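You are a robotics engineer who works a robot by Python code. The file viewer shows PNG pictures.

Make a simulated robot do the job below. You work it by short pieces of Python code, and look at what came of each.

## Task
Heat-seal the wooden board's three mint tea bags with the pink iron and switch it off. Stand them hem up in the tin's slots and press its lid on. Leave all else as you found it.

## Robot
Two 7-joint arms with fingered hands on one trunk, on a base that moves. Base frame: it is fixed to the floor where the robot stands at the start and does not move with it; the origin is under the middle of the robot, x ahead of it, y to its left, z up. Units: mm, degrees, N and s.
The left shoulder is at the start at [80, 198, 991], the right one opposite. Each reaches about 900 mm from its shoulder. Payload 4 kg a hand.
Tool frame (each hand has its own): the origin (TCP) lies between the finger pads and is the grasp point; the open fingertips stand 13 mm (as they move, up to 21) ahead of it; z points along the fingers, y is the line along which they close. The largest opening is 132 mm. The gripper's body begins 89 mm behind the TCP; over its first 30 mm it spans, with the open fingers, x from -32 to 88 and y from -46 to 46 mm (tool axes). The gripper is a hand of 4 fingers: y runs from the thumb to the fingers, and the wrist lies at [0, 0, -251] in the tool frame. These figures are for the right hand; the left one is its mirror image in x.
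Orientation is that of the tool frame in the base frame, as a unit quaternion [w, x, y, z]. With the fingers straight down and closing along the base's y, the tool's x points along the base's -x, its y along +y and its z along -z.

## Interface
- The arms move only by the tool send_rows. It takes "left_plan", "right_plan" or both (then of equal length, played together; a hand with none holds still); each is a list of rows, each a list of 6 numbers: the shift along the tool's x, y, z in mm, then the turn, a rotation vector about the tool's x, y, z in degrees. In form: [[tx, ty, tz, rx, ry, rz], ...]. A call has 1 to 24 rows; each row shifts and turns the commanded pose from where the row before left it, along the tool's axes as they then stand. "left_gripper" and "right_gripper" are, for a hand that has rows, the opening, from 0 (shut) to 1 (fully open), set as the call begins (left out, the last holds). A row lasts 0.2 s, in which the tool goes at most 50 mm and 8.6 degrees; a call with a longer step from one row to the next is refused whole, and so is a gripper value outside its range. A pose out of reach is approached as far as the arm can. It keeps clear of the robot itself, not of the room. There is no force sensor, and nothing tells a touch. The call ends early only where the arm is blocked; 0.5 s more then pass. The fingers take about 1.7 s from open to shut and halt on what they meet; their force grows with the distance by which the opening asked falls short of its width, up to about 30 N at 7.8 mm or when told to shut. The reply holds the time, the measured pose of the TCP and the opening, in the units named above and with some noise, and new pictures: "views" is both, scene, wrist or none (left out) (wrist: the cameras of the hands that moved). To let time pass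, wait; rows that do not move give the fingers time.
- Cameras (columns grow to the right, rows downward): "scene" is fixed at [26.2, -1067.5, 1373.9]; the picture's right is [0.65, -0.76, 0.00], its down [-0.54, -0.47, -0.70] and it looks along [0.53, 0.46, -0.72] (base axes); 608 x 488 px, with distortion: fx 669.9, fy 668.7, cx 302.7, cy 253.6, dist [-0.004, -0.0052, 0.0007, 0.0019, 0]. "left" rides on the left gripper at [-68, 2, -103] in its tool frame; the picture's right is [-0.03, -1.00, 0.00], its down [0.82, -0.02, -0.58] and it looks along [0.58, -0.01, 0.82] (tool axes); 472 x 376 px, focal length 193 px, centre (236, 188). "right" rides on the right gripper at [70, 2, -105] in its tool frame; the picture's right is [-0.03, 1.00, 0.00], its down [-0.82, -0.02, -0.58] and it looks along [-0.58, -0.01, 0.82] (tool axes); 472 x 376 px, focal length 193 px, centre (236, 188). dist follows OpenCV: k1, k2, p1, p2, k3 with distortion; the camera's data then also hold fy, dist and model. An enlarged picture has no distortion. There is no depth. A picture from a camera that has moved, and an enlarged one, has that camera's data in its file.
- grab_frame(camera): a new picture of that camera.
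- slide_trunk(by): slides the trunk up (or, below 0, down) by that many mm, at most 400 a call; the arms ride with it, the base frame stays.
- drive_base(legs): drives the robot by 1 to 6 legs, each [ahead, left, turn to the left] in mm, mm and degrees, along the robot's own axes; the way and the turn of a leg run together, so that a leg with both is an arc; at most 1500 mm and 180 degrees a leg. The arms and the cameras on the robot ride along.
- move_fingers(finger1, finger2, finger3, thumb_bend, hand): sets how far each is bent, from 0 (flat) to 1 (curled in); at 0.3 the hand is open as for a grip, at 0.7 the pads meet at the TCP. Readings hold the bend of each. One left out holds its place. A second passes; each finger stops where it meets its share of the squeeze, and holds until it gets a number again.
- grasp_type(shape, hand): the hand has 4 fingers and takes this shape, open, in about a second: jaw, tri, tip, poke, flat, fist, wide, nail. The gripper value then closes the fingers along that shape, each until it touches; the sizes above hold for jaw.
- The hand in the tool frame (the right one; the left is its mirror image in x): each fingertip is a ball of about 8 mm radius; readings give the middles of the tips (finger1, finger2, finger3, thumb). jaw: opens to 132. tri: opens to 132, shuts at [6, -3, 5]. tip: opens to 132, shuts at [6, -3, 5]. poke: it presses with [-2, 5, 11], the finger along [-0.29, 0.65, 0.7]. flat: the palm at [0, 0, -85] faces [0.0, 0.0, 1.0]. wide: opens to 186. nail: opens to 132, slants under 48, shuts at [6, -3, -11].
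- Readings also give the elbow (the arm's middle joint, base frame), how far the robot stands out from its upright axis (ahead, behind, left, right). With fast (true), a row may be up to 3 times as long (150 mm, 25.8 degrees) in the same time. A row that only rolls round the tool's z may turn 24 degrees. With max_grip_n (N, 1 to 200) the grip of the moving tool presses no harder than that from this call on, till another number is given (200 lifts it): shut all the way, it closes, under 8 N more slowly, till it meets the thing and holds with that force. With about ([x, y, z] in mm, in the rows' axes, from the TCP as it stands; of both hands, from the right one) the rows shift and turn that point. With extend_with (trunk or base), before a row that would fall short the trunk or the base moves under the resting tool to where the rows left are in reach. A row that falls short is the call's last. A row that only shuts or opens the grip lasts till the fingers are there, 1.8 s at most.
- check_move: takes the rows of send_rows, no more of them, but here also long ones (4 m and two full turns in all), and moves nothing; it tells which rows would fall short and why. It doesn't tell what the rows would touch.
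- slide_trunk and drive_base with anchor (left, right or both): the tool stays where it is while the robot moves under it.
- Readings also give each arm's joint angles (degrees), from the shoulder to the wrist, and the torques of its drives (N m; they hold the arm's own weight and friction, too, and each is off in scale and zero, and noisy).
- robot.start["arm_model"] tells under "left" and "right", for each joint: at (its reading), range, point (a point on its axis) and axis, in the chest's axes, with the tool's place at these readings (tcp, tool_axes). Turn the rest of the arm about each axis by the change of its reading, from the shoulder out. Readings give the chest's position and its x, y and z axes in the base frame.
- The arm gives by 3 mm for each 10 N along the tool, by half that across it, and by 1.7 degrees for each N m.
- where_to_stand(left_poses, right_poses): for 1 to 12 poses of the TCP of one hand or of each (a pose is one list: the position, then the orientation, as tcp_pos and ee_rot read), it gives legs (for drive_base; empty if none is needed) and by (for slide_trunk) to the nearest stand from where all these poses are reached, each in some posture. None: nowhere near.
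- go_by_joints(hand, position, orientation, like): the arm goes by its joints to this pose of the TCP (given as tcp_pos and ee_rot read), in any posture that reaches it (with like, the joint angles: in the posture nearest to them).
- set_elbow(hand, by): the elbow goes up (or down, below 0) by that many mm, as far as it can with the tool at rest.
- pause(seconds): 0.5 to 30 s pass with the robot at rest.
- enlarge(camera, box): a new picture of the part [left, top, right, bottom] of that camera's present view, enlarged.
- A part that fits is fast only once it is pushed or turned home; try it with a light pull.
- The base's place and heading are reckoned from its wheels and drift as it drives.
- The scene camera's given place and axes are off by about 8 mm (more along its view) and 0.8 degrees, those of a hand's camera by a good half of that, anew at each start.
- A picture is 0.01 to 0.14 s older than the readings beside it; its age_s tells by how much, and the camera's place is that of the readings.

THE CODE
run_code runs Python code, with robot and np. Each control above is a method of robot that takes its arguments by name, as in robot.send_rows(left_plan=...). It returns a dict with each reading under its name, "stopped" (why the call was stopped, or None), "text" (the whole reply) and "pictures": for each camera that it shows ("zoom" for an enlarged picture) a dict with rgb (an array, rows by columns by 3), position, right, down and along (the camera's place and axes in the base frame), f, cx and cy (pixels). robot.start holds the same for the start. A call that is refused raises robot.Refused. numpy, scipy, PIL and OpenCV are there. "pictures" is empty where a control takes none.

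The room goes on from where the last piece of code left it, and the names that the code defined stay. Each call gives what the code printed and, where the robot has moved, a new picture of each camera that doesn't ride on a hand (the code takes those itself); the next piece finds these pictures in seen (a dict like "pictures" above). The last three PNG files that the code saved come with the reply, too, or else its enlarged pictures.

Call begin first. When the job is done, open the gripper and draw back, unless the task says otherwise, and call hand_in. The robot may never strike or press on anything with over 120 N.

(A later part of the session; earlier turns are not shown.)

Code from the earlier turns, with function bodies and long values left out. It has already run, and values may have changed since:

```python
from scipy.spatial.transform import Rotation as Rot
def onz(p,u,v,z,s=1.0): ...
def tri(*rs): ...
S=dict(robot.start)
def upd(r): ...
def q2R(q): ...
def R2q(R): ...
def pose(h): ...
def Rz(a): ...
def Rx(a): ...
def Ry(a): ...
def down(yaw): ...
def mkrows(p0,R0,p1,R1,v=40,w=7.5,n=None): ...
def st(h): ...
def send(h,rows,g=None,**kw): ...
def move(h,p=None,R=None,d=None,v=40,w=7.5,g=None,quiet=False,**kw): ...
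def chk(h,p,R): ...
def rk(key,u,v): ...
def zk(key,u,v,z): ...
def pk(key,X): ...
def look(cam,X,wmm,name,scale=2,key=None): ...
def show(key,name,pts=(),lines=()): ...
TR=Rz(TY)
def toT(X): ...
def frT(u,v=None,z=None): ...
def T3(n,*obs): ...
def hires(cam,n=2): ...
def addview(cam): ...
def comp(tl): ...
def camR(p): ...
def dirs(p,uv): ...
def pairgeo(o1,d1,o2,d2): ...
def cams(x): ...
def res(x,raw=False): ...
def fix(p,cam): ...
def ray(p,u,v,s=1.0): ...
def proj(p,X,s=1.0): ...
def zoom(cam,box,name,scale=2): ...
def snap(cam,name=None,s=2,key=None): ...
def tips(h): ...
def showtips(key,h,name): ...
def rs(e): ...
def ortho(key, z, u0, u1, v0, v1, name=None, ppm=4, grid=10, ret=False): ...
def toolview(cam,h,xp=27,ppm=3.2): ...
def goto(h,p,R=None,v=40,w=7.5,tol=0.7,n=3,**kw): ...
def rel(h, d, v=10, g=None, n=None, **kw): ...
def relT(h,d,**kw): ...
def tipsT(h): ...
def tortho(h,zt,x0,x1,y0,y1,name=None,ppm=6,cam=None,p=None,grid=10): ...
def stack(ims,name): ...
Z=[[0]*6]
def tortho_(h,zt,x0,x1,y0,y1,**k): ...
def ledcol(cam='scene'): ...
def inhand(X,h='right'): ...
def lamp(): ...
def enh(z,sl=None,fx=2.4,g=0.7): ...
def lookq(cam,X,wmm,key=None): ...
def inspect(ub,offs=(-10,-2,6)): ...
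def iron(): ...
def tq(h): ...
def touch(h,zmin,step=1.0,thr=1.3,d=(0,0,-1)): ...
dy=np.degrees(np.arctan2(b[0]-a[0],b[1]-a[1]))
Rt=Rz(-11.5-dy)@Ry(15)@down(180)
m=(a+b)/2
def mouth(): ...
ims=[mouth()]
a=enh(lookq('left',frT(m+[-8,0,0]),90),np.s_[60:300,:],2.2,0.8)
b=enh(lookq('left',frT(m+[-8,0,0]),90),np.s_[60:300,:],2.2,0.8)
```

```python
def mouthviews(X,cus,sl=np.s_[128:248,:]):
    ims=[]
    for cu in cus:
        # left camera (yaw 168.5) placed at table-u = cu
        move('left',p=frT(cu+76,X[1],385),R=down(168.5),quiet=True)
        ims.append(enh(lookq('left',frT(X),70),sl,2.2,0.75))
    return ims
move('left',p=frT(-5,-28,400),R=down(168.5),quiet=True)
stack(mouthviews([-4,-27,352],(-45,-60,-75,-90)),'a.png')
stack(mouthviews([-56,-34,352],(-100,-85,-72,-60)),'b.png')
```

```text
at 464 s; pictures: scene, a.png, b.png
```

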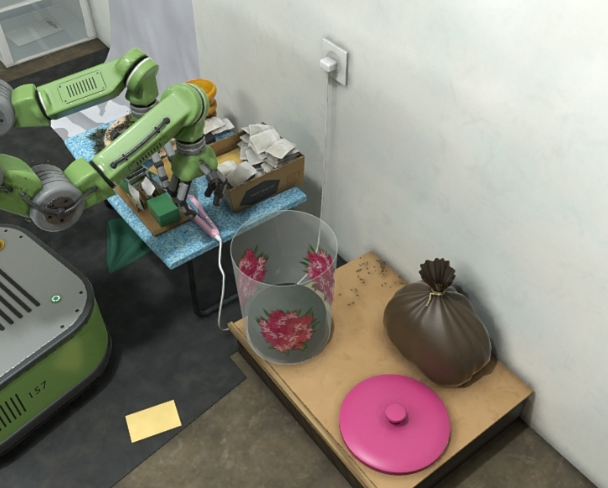

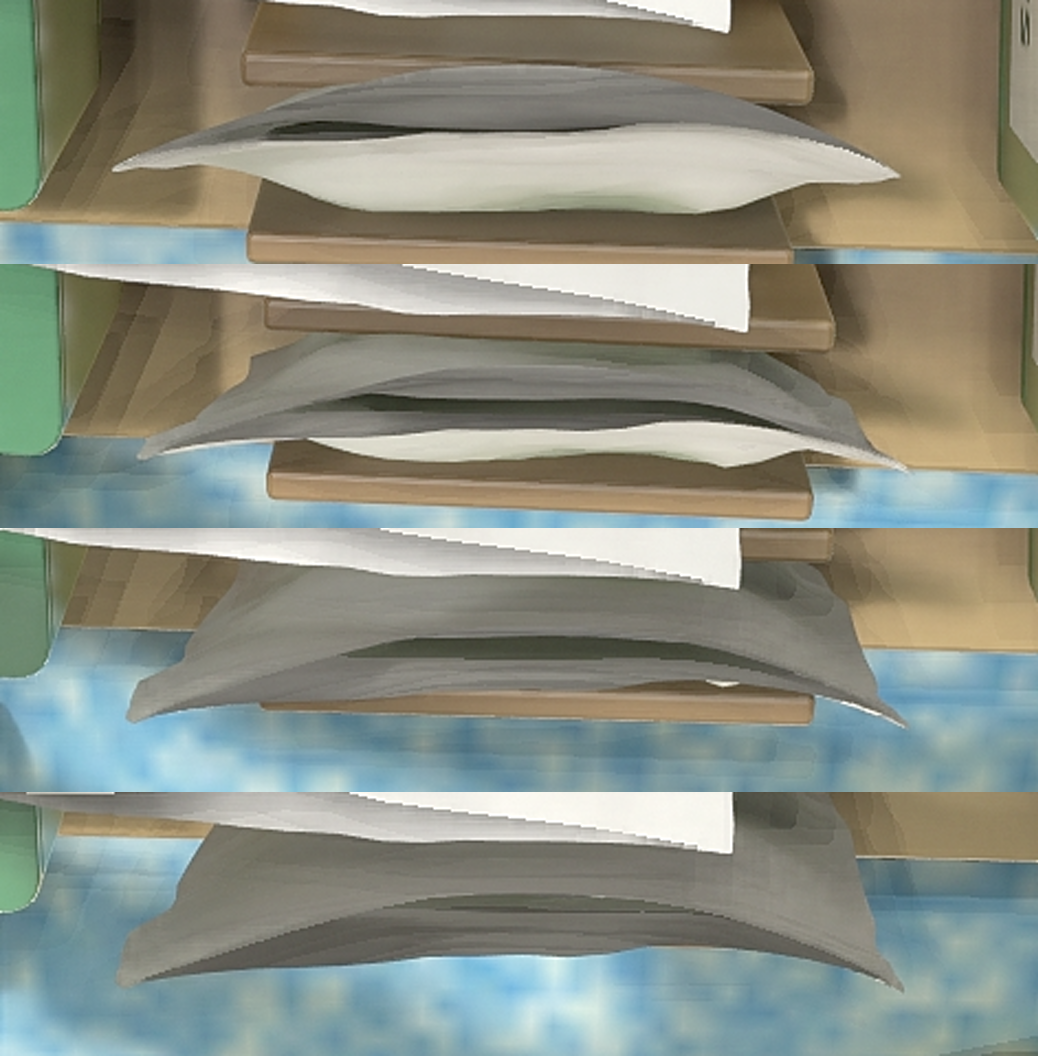

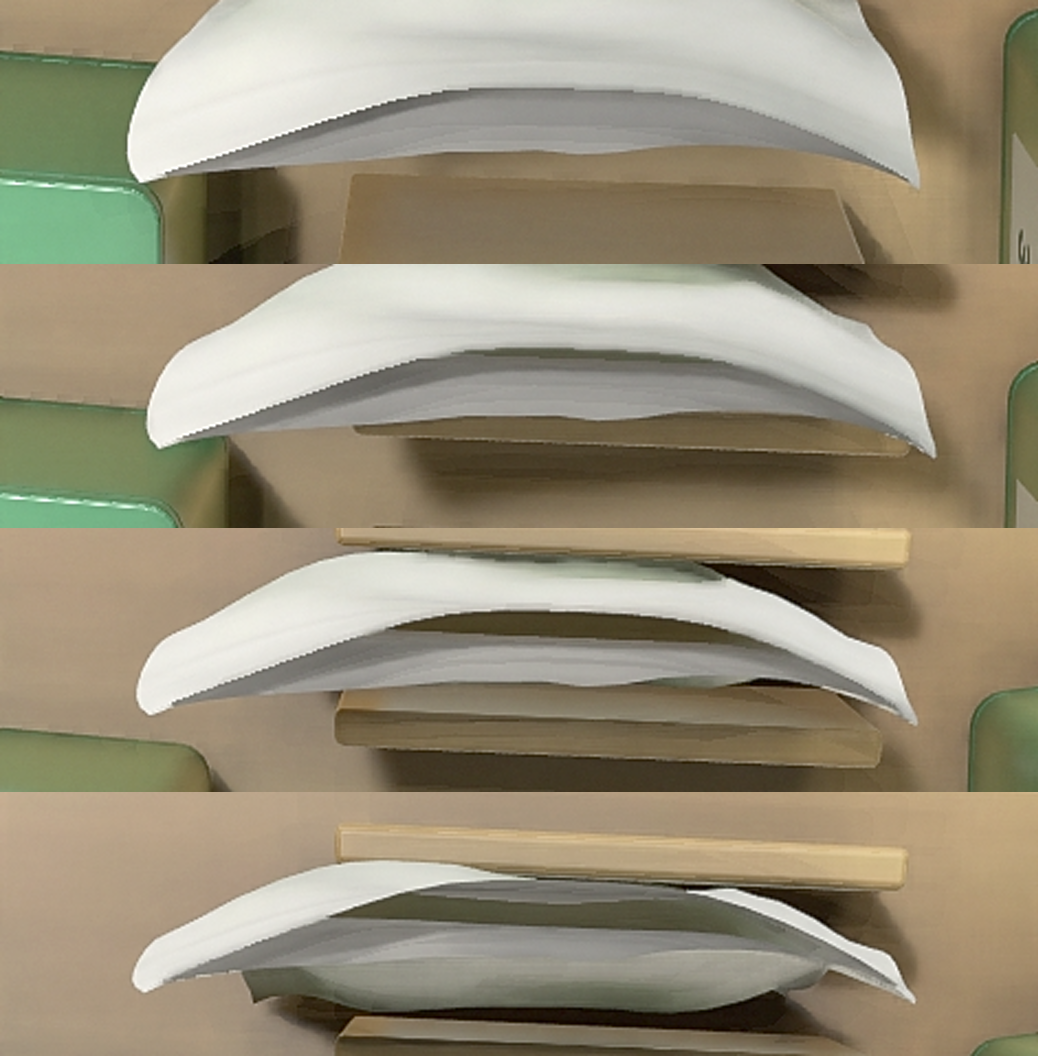

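```python
move('left',p=frT(-40,20,420),R=down(168.5),quiet=True)
move('left',p=frT(-56,55,415),R=down(78.5),quiet=True)
move('right',p=frT(46,-205,370),R=down(77),g=0.28)
goto('right',frT(46,-205,330),down(77),v=12,n=1)
stack([tortho_('right',pose('right')[0][2]-299,-130,50,-30,30,ppm=5)],'a.png')
look('left',frT(-40,-34,350),110,'b.png',key='L')
```

```text
right t=469.1 p [ 734.  -145.3  371.8] z [0.003, -0.0, -1.0] yaw 77.2 open 37.2 J [7.5, 2.0, 25.9, 77.6, 130.6, 133.4, -43.9]
right t=471.0 p [ 734.5 -146.5  328.3] z [-0.003, 0.0, -1.0] yaw 77.2 open 37.7 J [7.7, 4.4, 19.6, 74.9, 137.6, 122.7, -37.2]
   err [ 0.3 -1.4 -1.7] T [  46.6 -206.4  328.3]
at 471 s; pictures: scene, a.png, b.png
```

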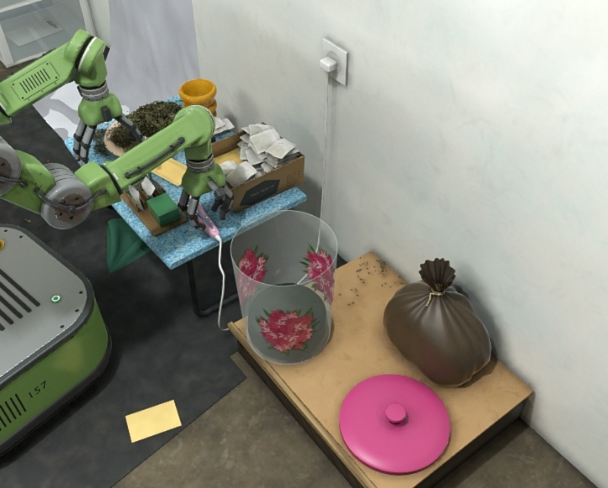

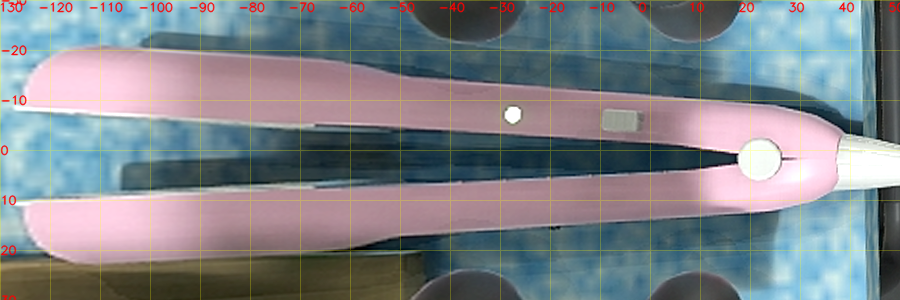

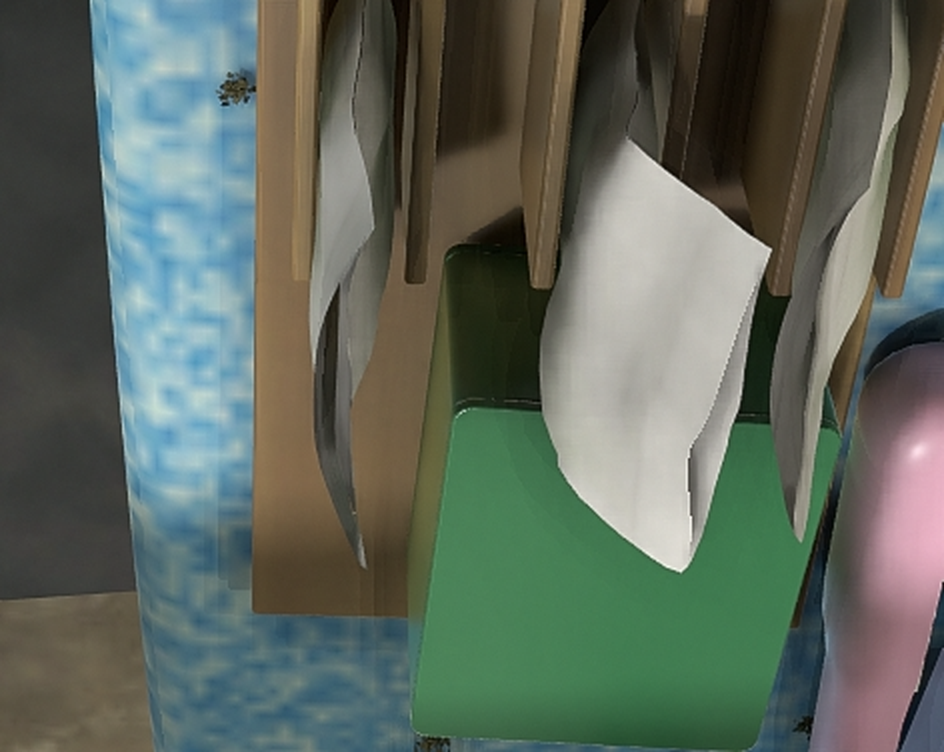

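```python
def creep(h,p,R=None,step=4,gain=0.6,tol=0.8,log=True,maxn=25):
    p=np.array(p,float); ps,R0=pose(h); R=R0 if R is None else R
    L=np.linalg.norm(p-ps); n=max(1,int(np.ceil(L/step))); out=[]; prev=ps.copy()
    for i in range(1,maxn):
        w=ps+(p-ps)*min(1,i/n); c,Rc=pose(h)
        if i>n and np.linalg.norm(c-p)<tol: break
        if i>n+3: break
        d=(w-prev)+gain*(prev-c); prev=w
        rv=Rot.from_matrix(Rc.T@R).as_rotvec(); rv=rv*0.5 if np.degrees(np.linalg.norm(rv))>0.3 else rv*0
        send(h,[[float(x) for x in list(Rc.T@d)+list(np.degrees(rv))]]); out.append(np.round(TR.T@(pose(h)[0]-w),1).tolist())
    if log: print('creep',h,toT(pose(h)[0]),'t',S['time'],out)
creep('right',frT(45.2,-206.4,295.3),down(77),step=7); print(S['right_joint torques'][:4])
send('right',Z*2,g=0,max_grip_n=4); upd(robot.pause(seconds=1.0))
def iron(): return tortho_('right',-2.5,-145,35,-25,25,ppm=5)
ims=[iron()]
send('right',Z,g=0,max_grip_n=15); ims.append(iron())
rel('right',[0,0,20],v=5); rel('right',[0,0,75],v=14)
move('right',p=frT(-56,-150,388),R=down(78.5),v=14,w=2); ims.append(iron())
send('right',Z,g=0,max_grip_n=5); upd(robot.pause(seconds=1.5)); ims.append(iron())
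stack(ims,'a.png')
look('right',frT(-56,-40,375),110,'b.png',key='R')
look('left',frT(-56,-45,370),110,'c.png',key='L')
```

```text
creep right [  44.6 -206.3  295.1] t 475.1 [[1.5, -0.3, 1.4], [-0.6, 1.0, 0.8], [-0.2, -0.5, 0.1], [-1.6, -0.4, 0.2], [1.4, 0.1, 1.2], [-0.7, 0.2, -0.5], [-0.6, 0.1, -0.2]]
[0.14, 11.54, 9.69, 6.56]
right t=483.6 p [644.9 -71.1 387.6] z [-0.001, 0.002, -1.0] yaw 78.2 open 22.5 J [-3.2, -17.9, 34.2, 94.6, 123.0, 144.1, -42.0]
at 487 s; pictures: scene, a.png, b.png, c.png
```

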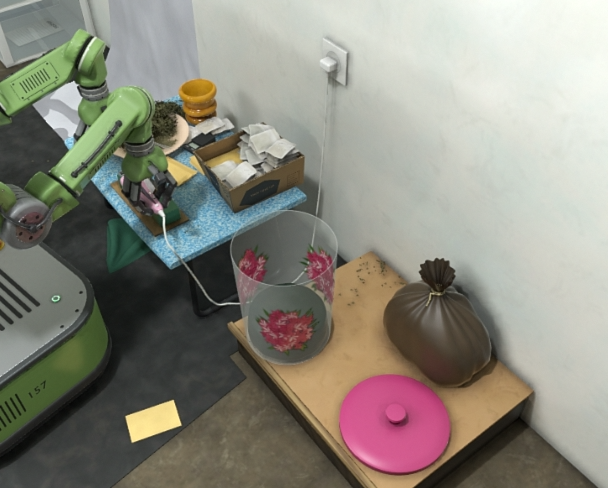

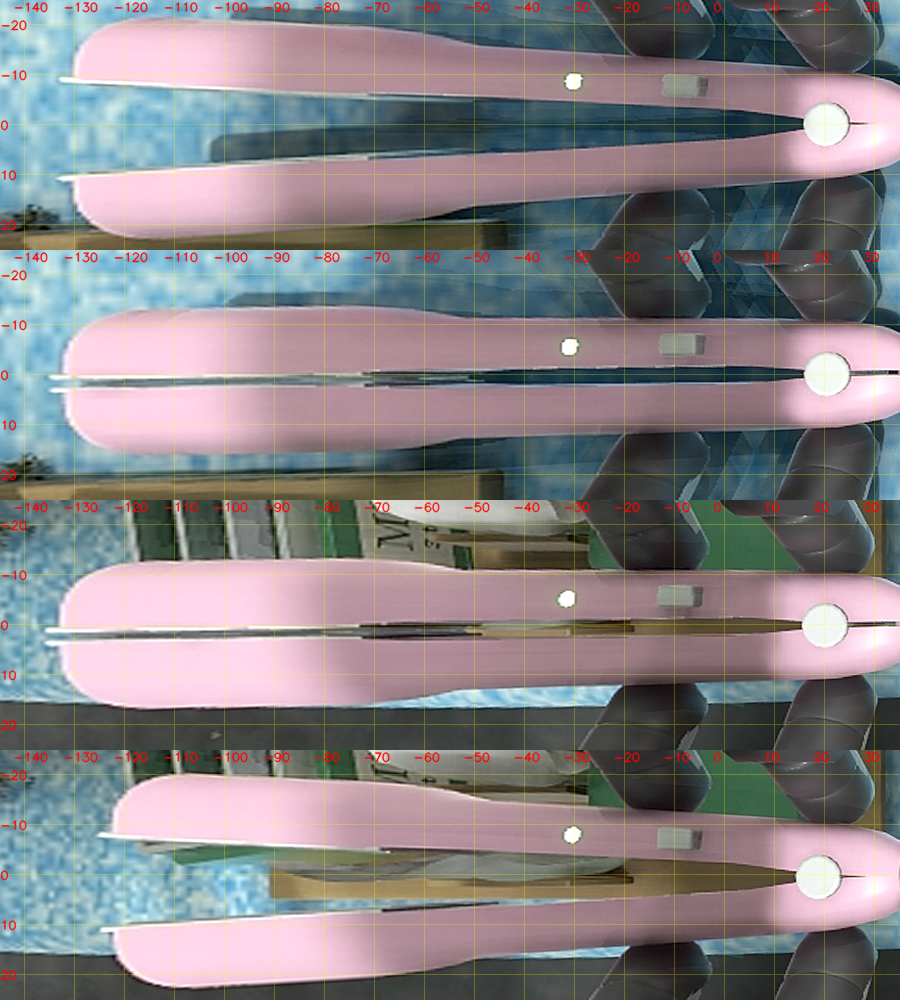

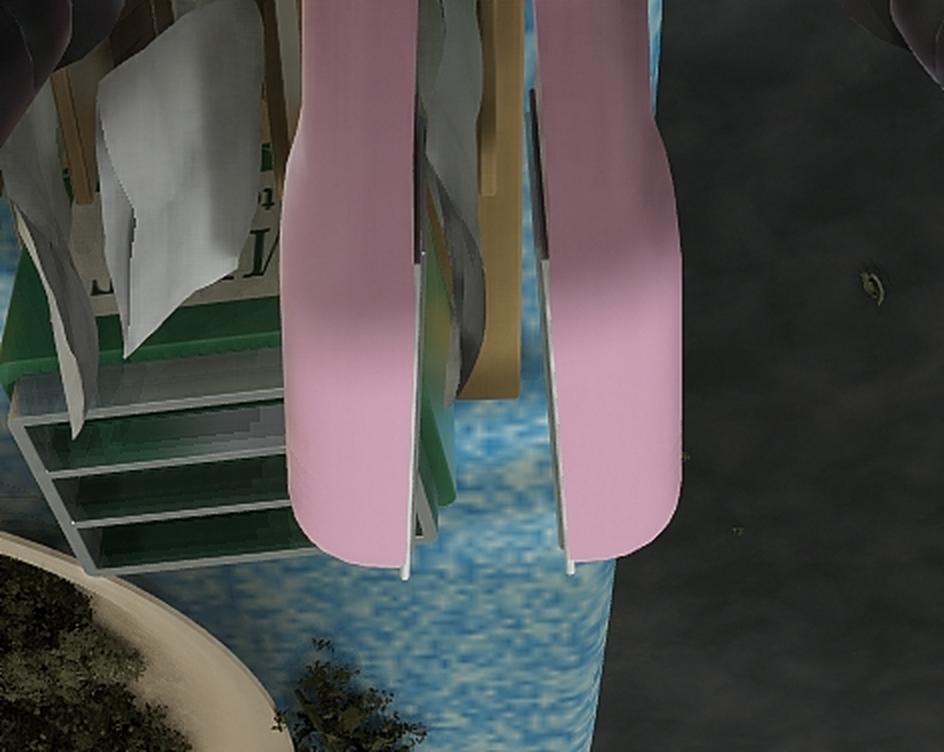

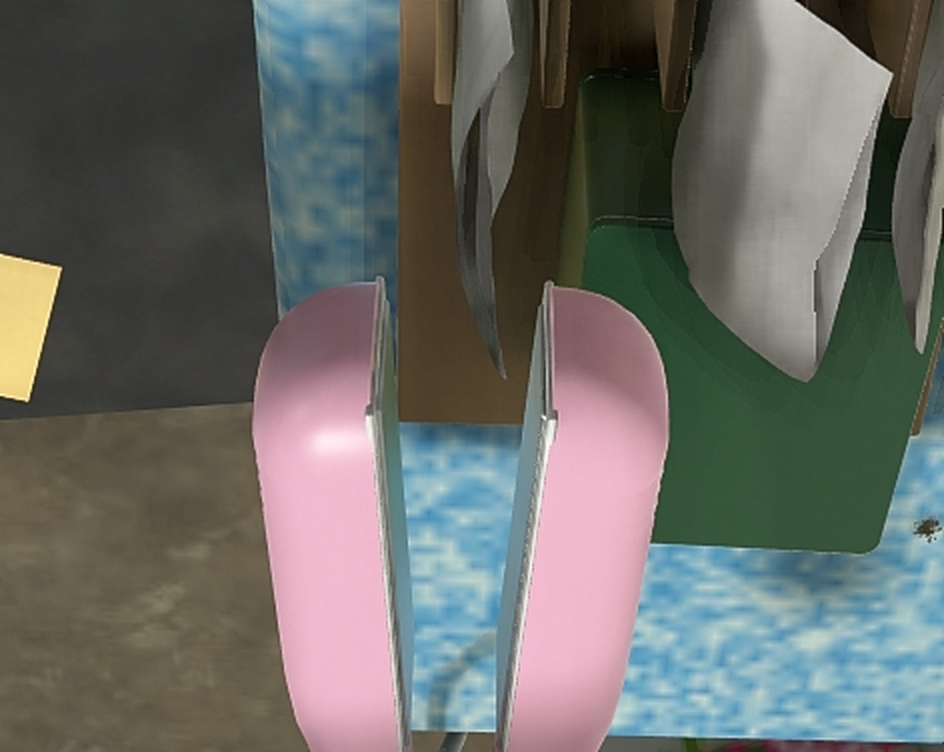

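```python
c=[T3('far tip top',('R',404,578),('L',552,413)),T3('near tip top',('R',571,573),('L',370,409))]
for X in c: print(inhand(X))
bl=T3('b1 L',('R',452,406),('L',513,52)); br=T3('b1 R',('R',425,170),('L',504,378))
print('mid near',toT(zk('L',455,190,355)),toT(zk('R',485,305,355)),'mid far',toT(zk('L',493,215,355)))
T3('b2 L',('R',126,358),('L',892,74)); T3('b2 R',('R',98,120),('L',808,382))
T3('b3 R',('R',17,212),('L',920,353))
P,R=pose('right')
for uv in ((417,264),(545,262)):
    o,d=rk('R',*uv); o=inhand(o); d=R.T@d; t=(inhand(c[0])[0]+59-o[0])/d[0]; print('rear top',o+t*d, toT(P+R@(o+t*d)))
st('right')
```

```text
far tip top [677.8  48.2 390.9] T [-47.8 -26.8 390.9] [0.3, 0.3]
near tip top [659.3  52.  390.8] T [-66.6 -26.9 390.8] [0.2, 0.2]
[-123.6   -7.8   -3.2]
[-123.5   11.1   -3.1]
b1 L [676.6  68.8 356.1] T [-53.   -6.9 356.1] [0.4, 0.4]
b1 R [668.1  19.4 357.8] T [-51.5 -57.1 357.8] [0.4, 0.4]
mid near [-58.7 -28.5 355. ] [-58.2 -27.3 355. ] mid far [-54.1 -32.3 355. ]
b2 L [719.   54.5 351.2] T [ -8.7 -12.4 351.2] [0.2, 0.2]
b2 R [705.7   6.8 352.8] T [-12.2 -61.9 352.8] [0.3, 0.3]
b3 R [719.   15.1 357.6] T [ -0.9 -51.1 357.6] [0.3, 0.3]
rear top [-64.6  -5.1  -6. ] [-50.7 -85.8 393.5]
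rear top [-64.6   6.8  -6. ] [-62.7 -85.8 393.6]
right t=486.8 p [645.  -71.2 387.4] z [-0.003, 0.003, -1.0] yaw 78.2 open 23.1 J [-3.2, -17.9, 34.3, 94.5, 123.0, 144.2, -42.1]
at 487 s; pictures: none, as the robot has not moved
```

```python
print(toT(pose('right')[0]))
Rs=down(78.4)
creep('right',frT(-54.0,-150.4,374),Rs,step=5)
creep('right',frT(-54.0,-150.4,362),Rs,step=3)
def lv(u=-55,v=-34,z=350,w=100): return enh(lookq('left',frT(u,v,z),w),np.s_[:,100:372],1.7,0.9)
a=lv()
creep('right',frT(-54.0,-150.4,350),Rs,step=3)
b=lv()
stack([np.hstack([a,b])],'a.png')
look('right',frT(-55,-40,350),100,'b.png',key='R')
```

```text
[ -56.1 -150.4  387.4]
creep right [ -55.2 -151.1  374. ] t 489.6 [[0.5, -0.2, 1.5], [0.6, -0.0, -0.9], [-0.6, -0.3, -1.2], [-0.6, -0.2, -0.8], [0.2, 0.5, 2.0], [-1.2, -0.7, 0.0]]
creep right [ -54.  -148.1  361.6] t 493.6 [[1.2, 1.1, -0.1], [0.5, -0.5, -0.8], [-0.0, -0.8, 1.1], [-1.3, 1.9, -0.6], [2.0, 0.0, -0.6], [-1.3, -0.0, 1.1], [0.2, -1.3, 0.1], [-0.0, 2.3, -0.4]]
creep right [ -54.3 -150.6  349.7] t 496.5 [[0.5, -1.6, -0.6], [0.1, -0.6, 1.3], [1.9, -0.3, -0.3], [-1.2, -0.2, 0.1], [-0.3, -0.2, -0.3]]
at 496 s; pictures: scene, a.png, b.png
```

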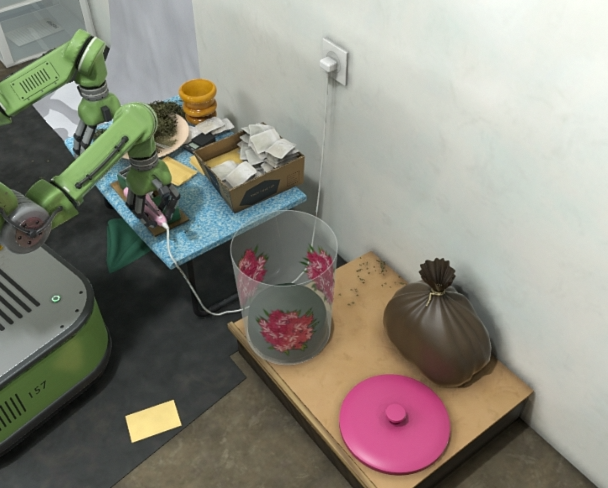

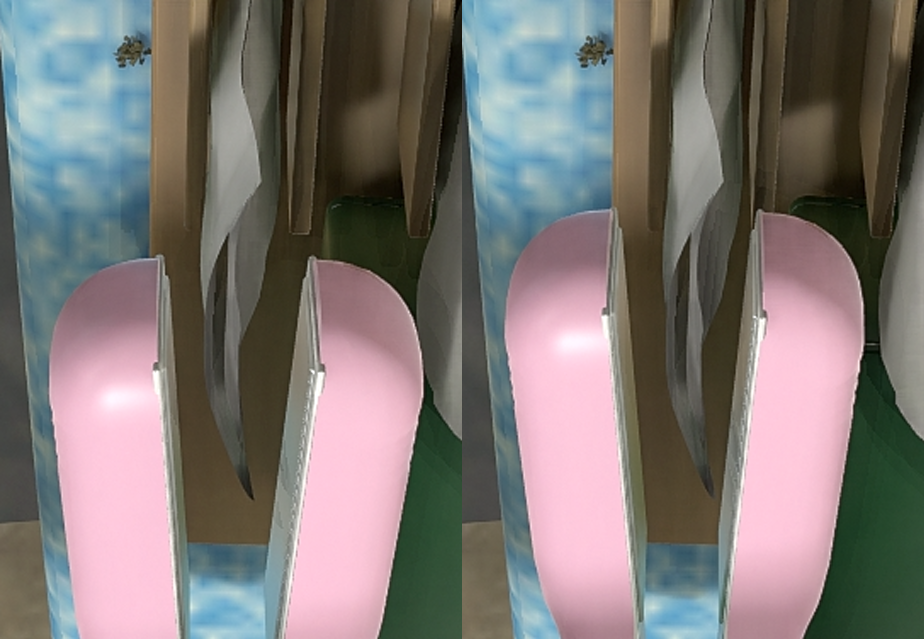

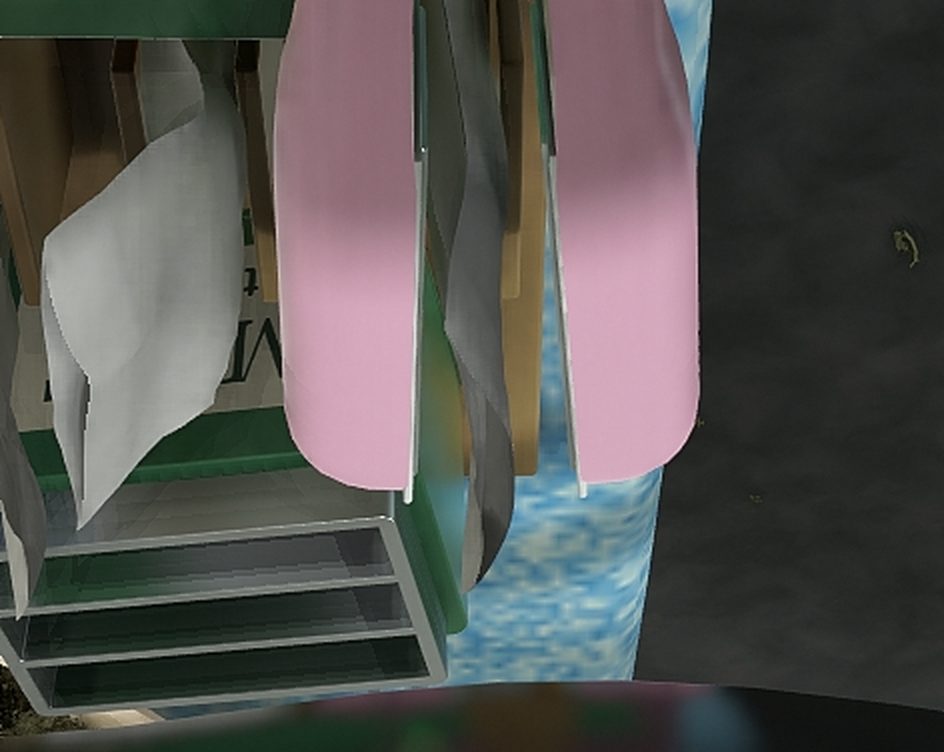

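```python
creep('right',frT(-53.7,-126.3,349.3),Rs,step=6)
a=lv()
look('right',frT(-55,-32,352),90,'b.png',key='R'); lookq('left',frT(-55,-32,352),90,key='L'); show('L','c.png')
Rl=Rz(-11.5)@Rx(-4)@down(90)
send('left',Z,g=0.3)
chk('left',frT(-55,-30,385),Rl); 
```

```text
creep right [ -54.  -126.3  349.2] t 500.7 [[1.0, -0.0, 0.5], [-0.7, 0.2, 0.2], [0.1, -0.4, -0.8], [0.6, 1.3, 0.6], [-0.0, -0.5, -1.4], [-0.4, -0.0, -1.1], [-0.6, 0.1, -0.5], [-0.3, -0.0, -0.1]]
every row is in reach
left fingertips at the last pose, as now bent (base frame): [[648.0, 69.0, 379.0], [639.0, 34.0, 381.0], [691.0, 24.0, 381.0], [701.0, 59.0, 379.0]]
at 503 s; pictures: scene, b.png, c.png
```

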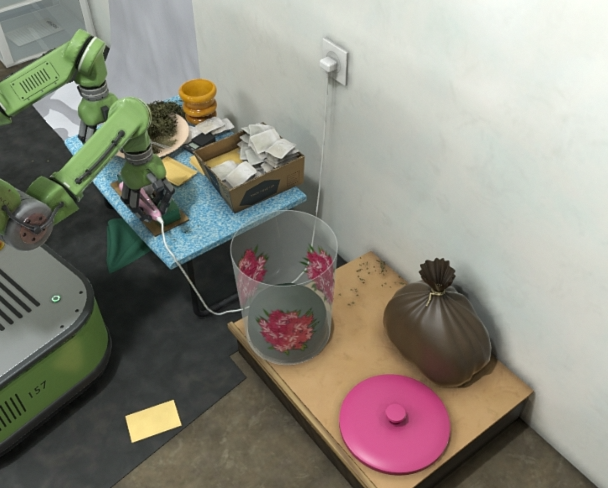

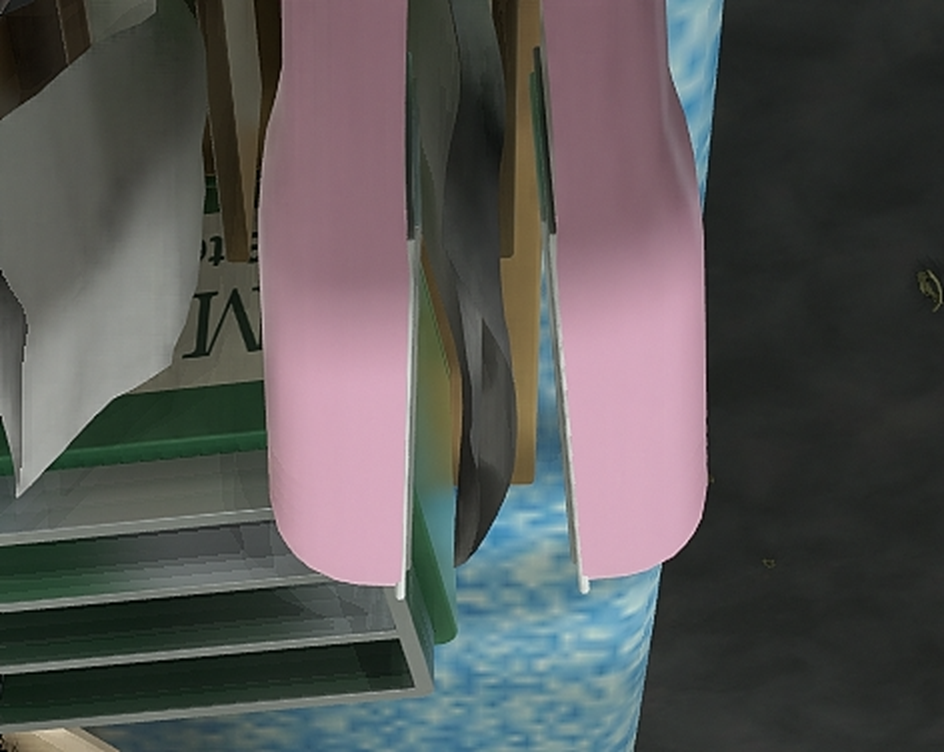

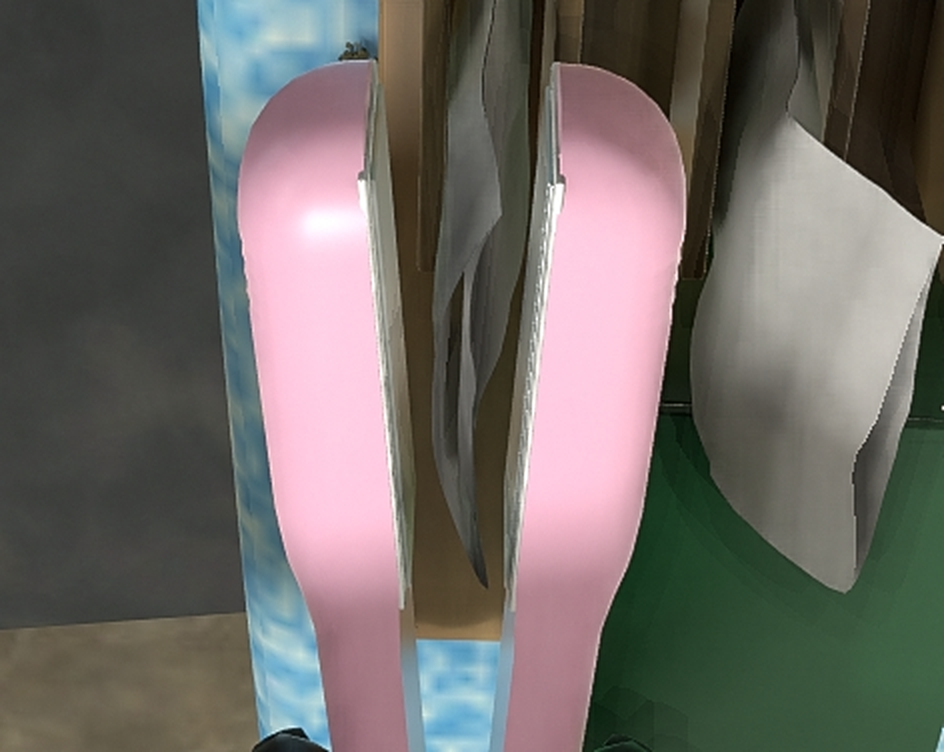

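```python
c=[T3('far tip top',('R',400,598),('L',561,179)),T3('near tip top',('R',584,591),('L',363,175)),T3('far rear',('R',411,240),('L',512,611)),T3('near rear',('R',552,235),('L',401,609))]
bl=T3('b1 L',('R',455,570),('L',501,214)); br=T3('b1 R',('R',443,252),('L',488,588))
move('left',p=frT(-55,-15,400),R=Rl,v=15)
goto('left',frT(-55,-33,384),Rl,v=6,n=2); st('right')
snap('left','a.png'); look('scene',frT(-50,-80,480),600,'b.png',scale=1.6)
```

```text
far tip top [683.2  72.3 356.7] T [-47.3  -2.2 356.7] [0.4, 0.4]
near tip top [664.6  75.8 356.5] T [-66.2  -2.4 356.5] [0.4, 0.4]
far rear [669.   15.1 357.4] T [-49.8 -61.1 357.4] [0.4, 0.4]
near rear [657.2  17.4 357.3] T [-61.9 -61.2 357.3] [0.5, 0.5]
b1 L [676.7  68.9 356.4] T [-53.   -6.8 356.4] [0.3, 0.3]
b1 R [666.9  18.3 356.6] T [-52.5 -58.3 356.6] [0.4, 0.4]
left t=504.4 p [672.7  62.1 402.4] z [-0.017, -0.068, -0.998] yaw 78.5 open 38.7 J [-32.1, -0.3, 34.7, 74.0, 132.5, 136.5, -29.7]
  POS ERR [-0.   1.7 -3.1]
left t=506.7 p [669.2  43.2 384.1] z [-0.003, -0.069, -0.998] yaw 78.6 open 38.7 J [-34.6, 2.1, 30.5, 73.3, 136.1, 130.6, -23.5]
   err [-0.3 -0.4  0.1] T [-55.2 -33.5 384.1]
right t=506.7 p [651.5 -48.1 350.7] z [0.0, 0.003, -1.0] yaw 78.6 open 22.7 J [-7.0, -13.3, 26.0, 92.7, 131.1, 133.2, -30.4]
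at 507 s; pictures: scene, a.png, b.png
```

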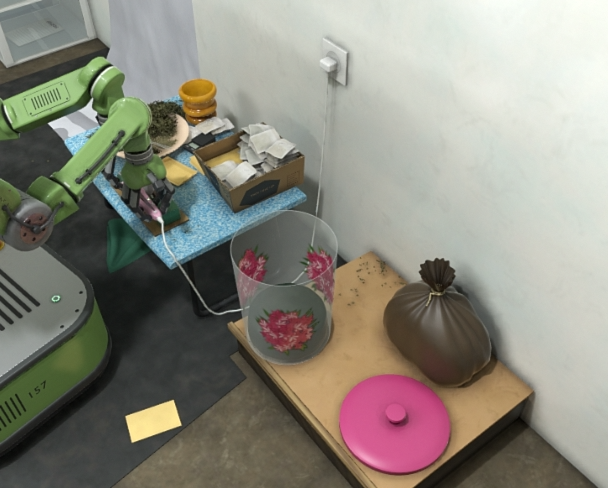

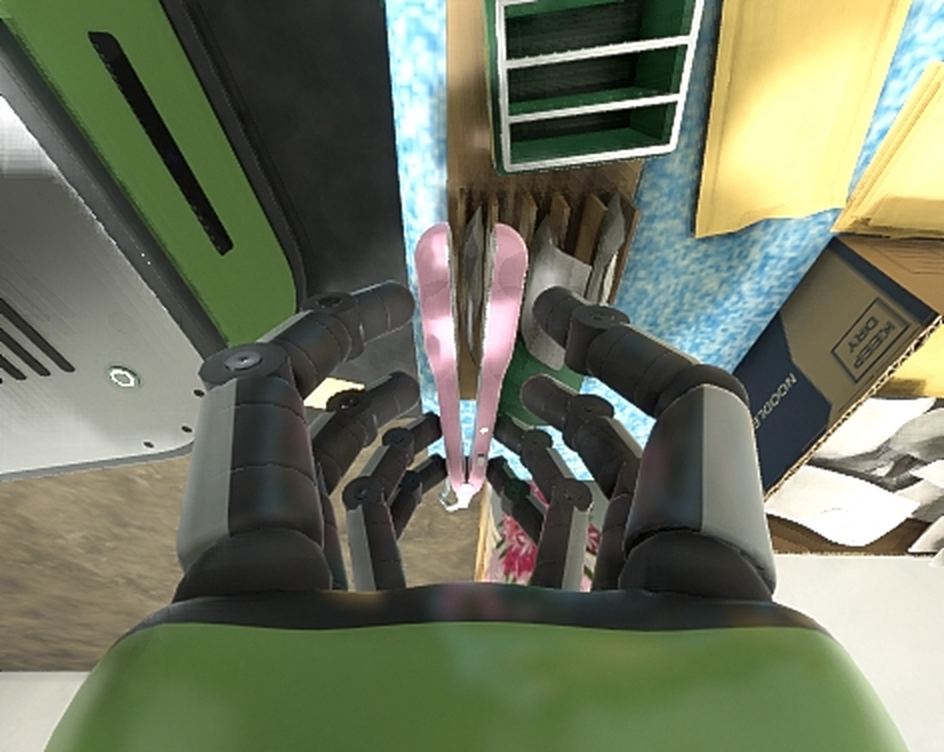

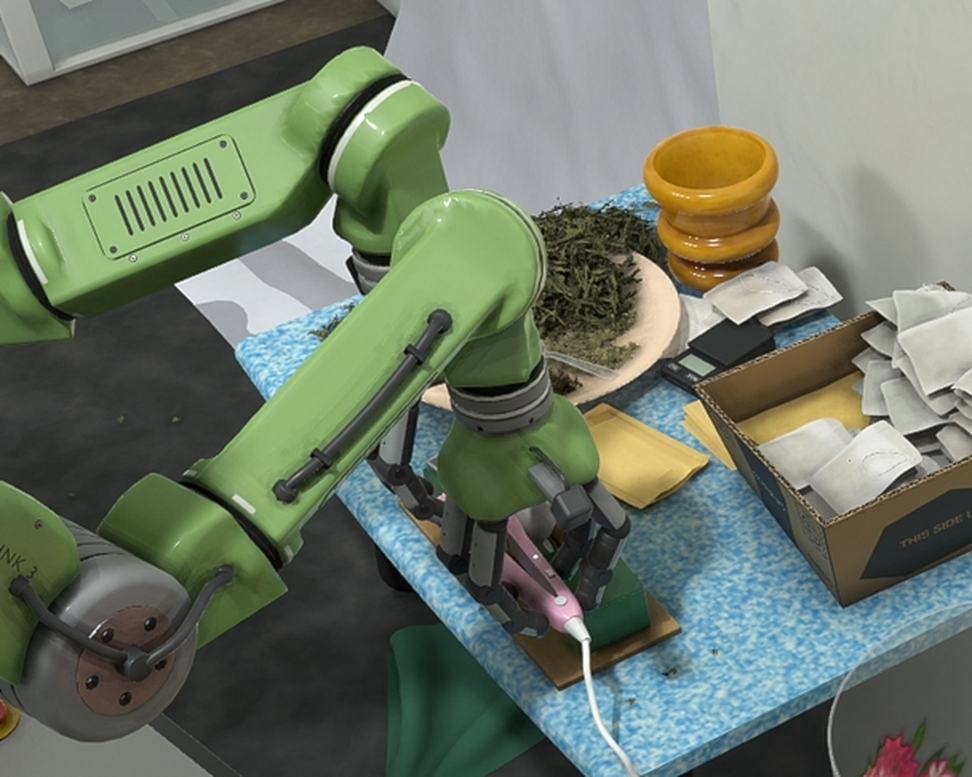

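```python
creep('right',frT(-53.5,-126.3,345.5),Rs,step=2.5)
send('left',Z,g=0.27)
creep('left',frT(-56,-33,376),Rl,step=4)
t0=S['time']; send('right',Z,g=0,max_grip_n=200)
a=enh(lookq('left',frT(-55,-32,352),90),np.s_[:,70:402],1.4,0.9)
p=pose('left')[0]; rel('left',frT(-56,-33,354)-p,v=8); print(toT(pose('left')[0]),S['time']-t0)
send('left',Z,g=0,max_grip_n=200); print(S['time']-t0,S['left_opening'],S['left_fingertips'])
upd(robot.pause(seconds=3.5))
b=enh(lookq('left',frT(-55,-32,352),90,key='Lc'),np.s_[:,70:402],1.4,0.9); lookq('right',frT(-55,-32,352),90,key='Rc')
upd(robot.pause(seconds=0.7))
send('left',Z,g=0.27); print(S['time']-t0)
upd(robot.send_rows(left_plan=[[0,0,-12,0,0,0]]*3)); 
send('right',Z,g=0,max_grip_n=5); print(S['time']-t0); upd(robot.pause(seconds=1.0))
c=enh(lookq('left',frT(-55,-32,352),90),np.s_[:,70:402],1.4,0.9)
stack([np.hstack([a,b,c])],'a.png'); show('Rc','b.png')
look('left',frT(-55,-32,352),70,'c.png',key='L')
```

```text
creep right [ -53.7 -126.6  345.5] t 510.0 [[-1.2, -0.8, -1.0], [-0.1, 0.9, -0.9], [2.9, -0.0, 1.2], [-0.6, 1.1, 0.1], [0.6, -1.6, -0.3], [-0.2, -0.3, 0.0]]
creep left [-55.7 -33.6 376.7] t 513.8 [[0.7, -1.1, 0.8], [-0.5, -0.4, 1.5], [0.0, 0.1, -1.6], [1.2, 0.2, 1.8], [0.3, -0.6, 0.7]]
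[-56.7 -33.  354.3] 1.8000000000000682
2.7000000000000455 27.5 [[-18.4, 20.0, 4.3], [17.4, 18.2, 4.5], [17.8, -20.9, 4.9], [-17.7, -21.2, 4.8]]
8.700000000000045
10.800000000000068
at 526 s; pictures: scene, a.png, b.png, c.png
```

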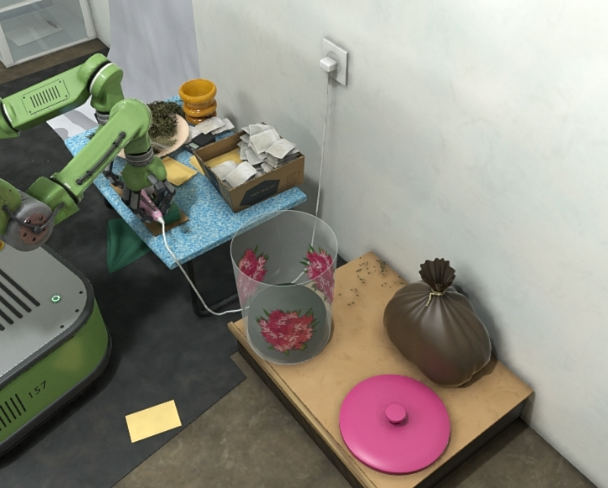

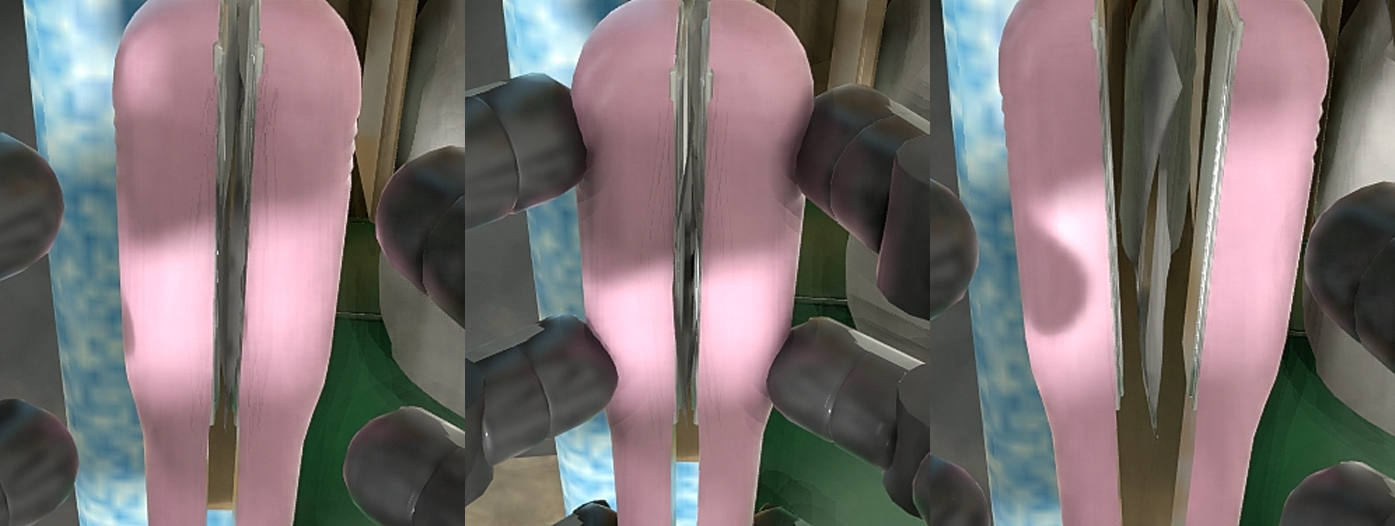

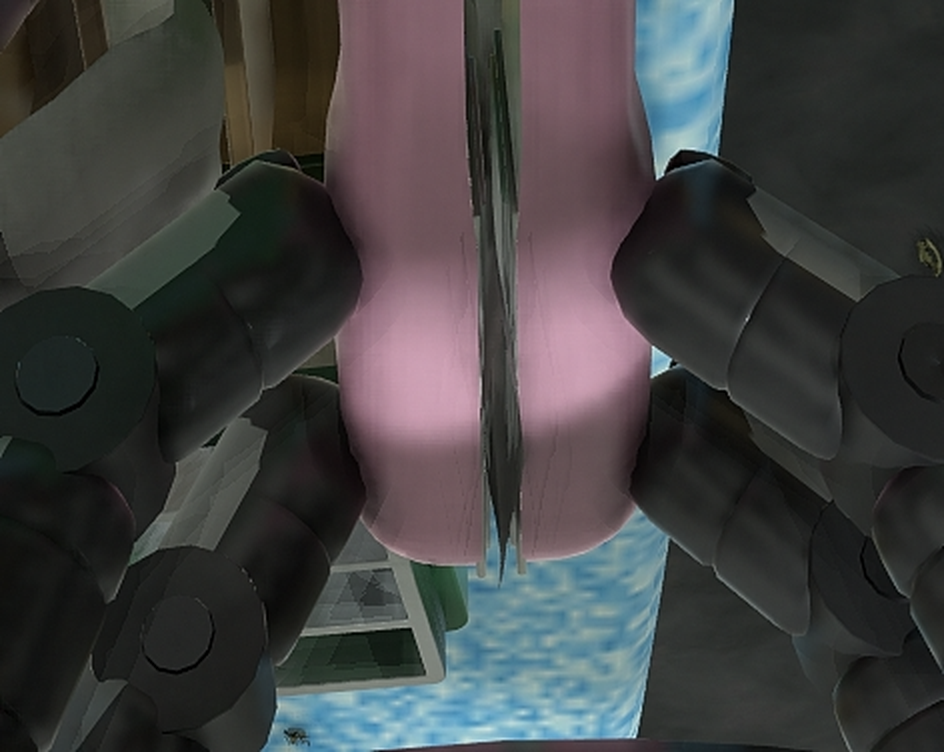

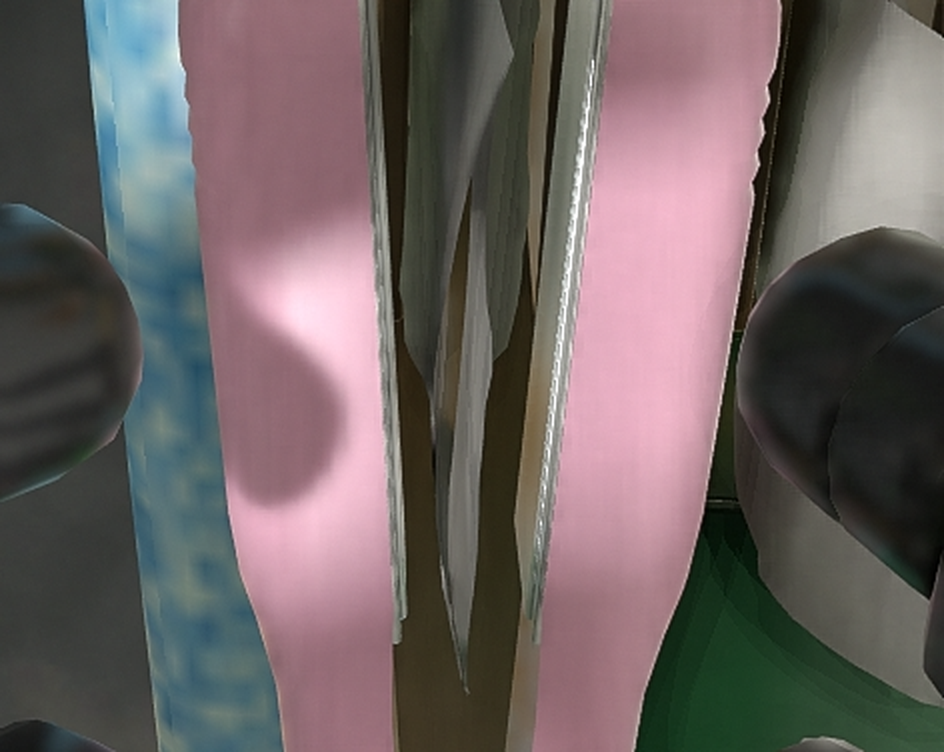

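```python
rel('left',[0,0,25],v=12); move('left',p=frT(-56,60,430),R=down(78.5),g=1,quiet=True)
creep('right',frT(-53.7,-126.5,385),Rs,step=8,log=False)
send('right',Z,g=0,max_grip_n=15)
move('right',p=frT(40,-215,400),v=14)
z=lookq('scene',frT(-30,-30,335),100,key='S'); stack([enh(z,np.s_[110:380,140:470],fx=3.4,g=1)],'b.png')
move('left',p=frT(-100,-20,410),R=down(168.5),quiet=True)
move('left',p=frT(-100,-33,365),R=Rz(-11.5)@Ry(-30)@down(180))
z=lookq('left',frT(-55,-33,340),75,key='L3'); stack([enh(z,fx=2.2,g=1)],'c.png')
move('left',p=frT(-80,-33,400),R=down(168.5),quiet=True)
stack(mouthviews([-55,-33,352],(-75,-65,-55,-45)),'a.png')
```

```text
right t=535.9 p [ 726.2 -151.5  399.4] z [0.0, 0.0, -1.0] yaw 78.4 open 21.9 J [8.7, -1.6, 33.1, 78.1, 125.4, 140.9, -51.7]
left t=540.8 p [625.8  51.6 363.1] z [0.495, -0.097, -0.864] yaw 168.7 open 130.7 J [-50.8, -10.7, 5.2, 110.0, 131.6, 96.8, 99.0]
at 546 s; pictures: scene, b.png, c.png, a.png
```

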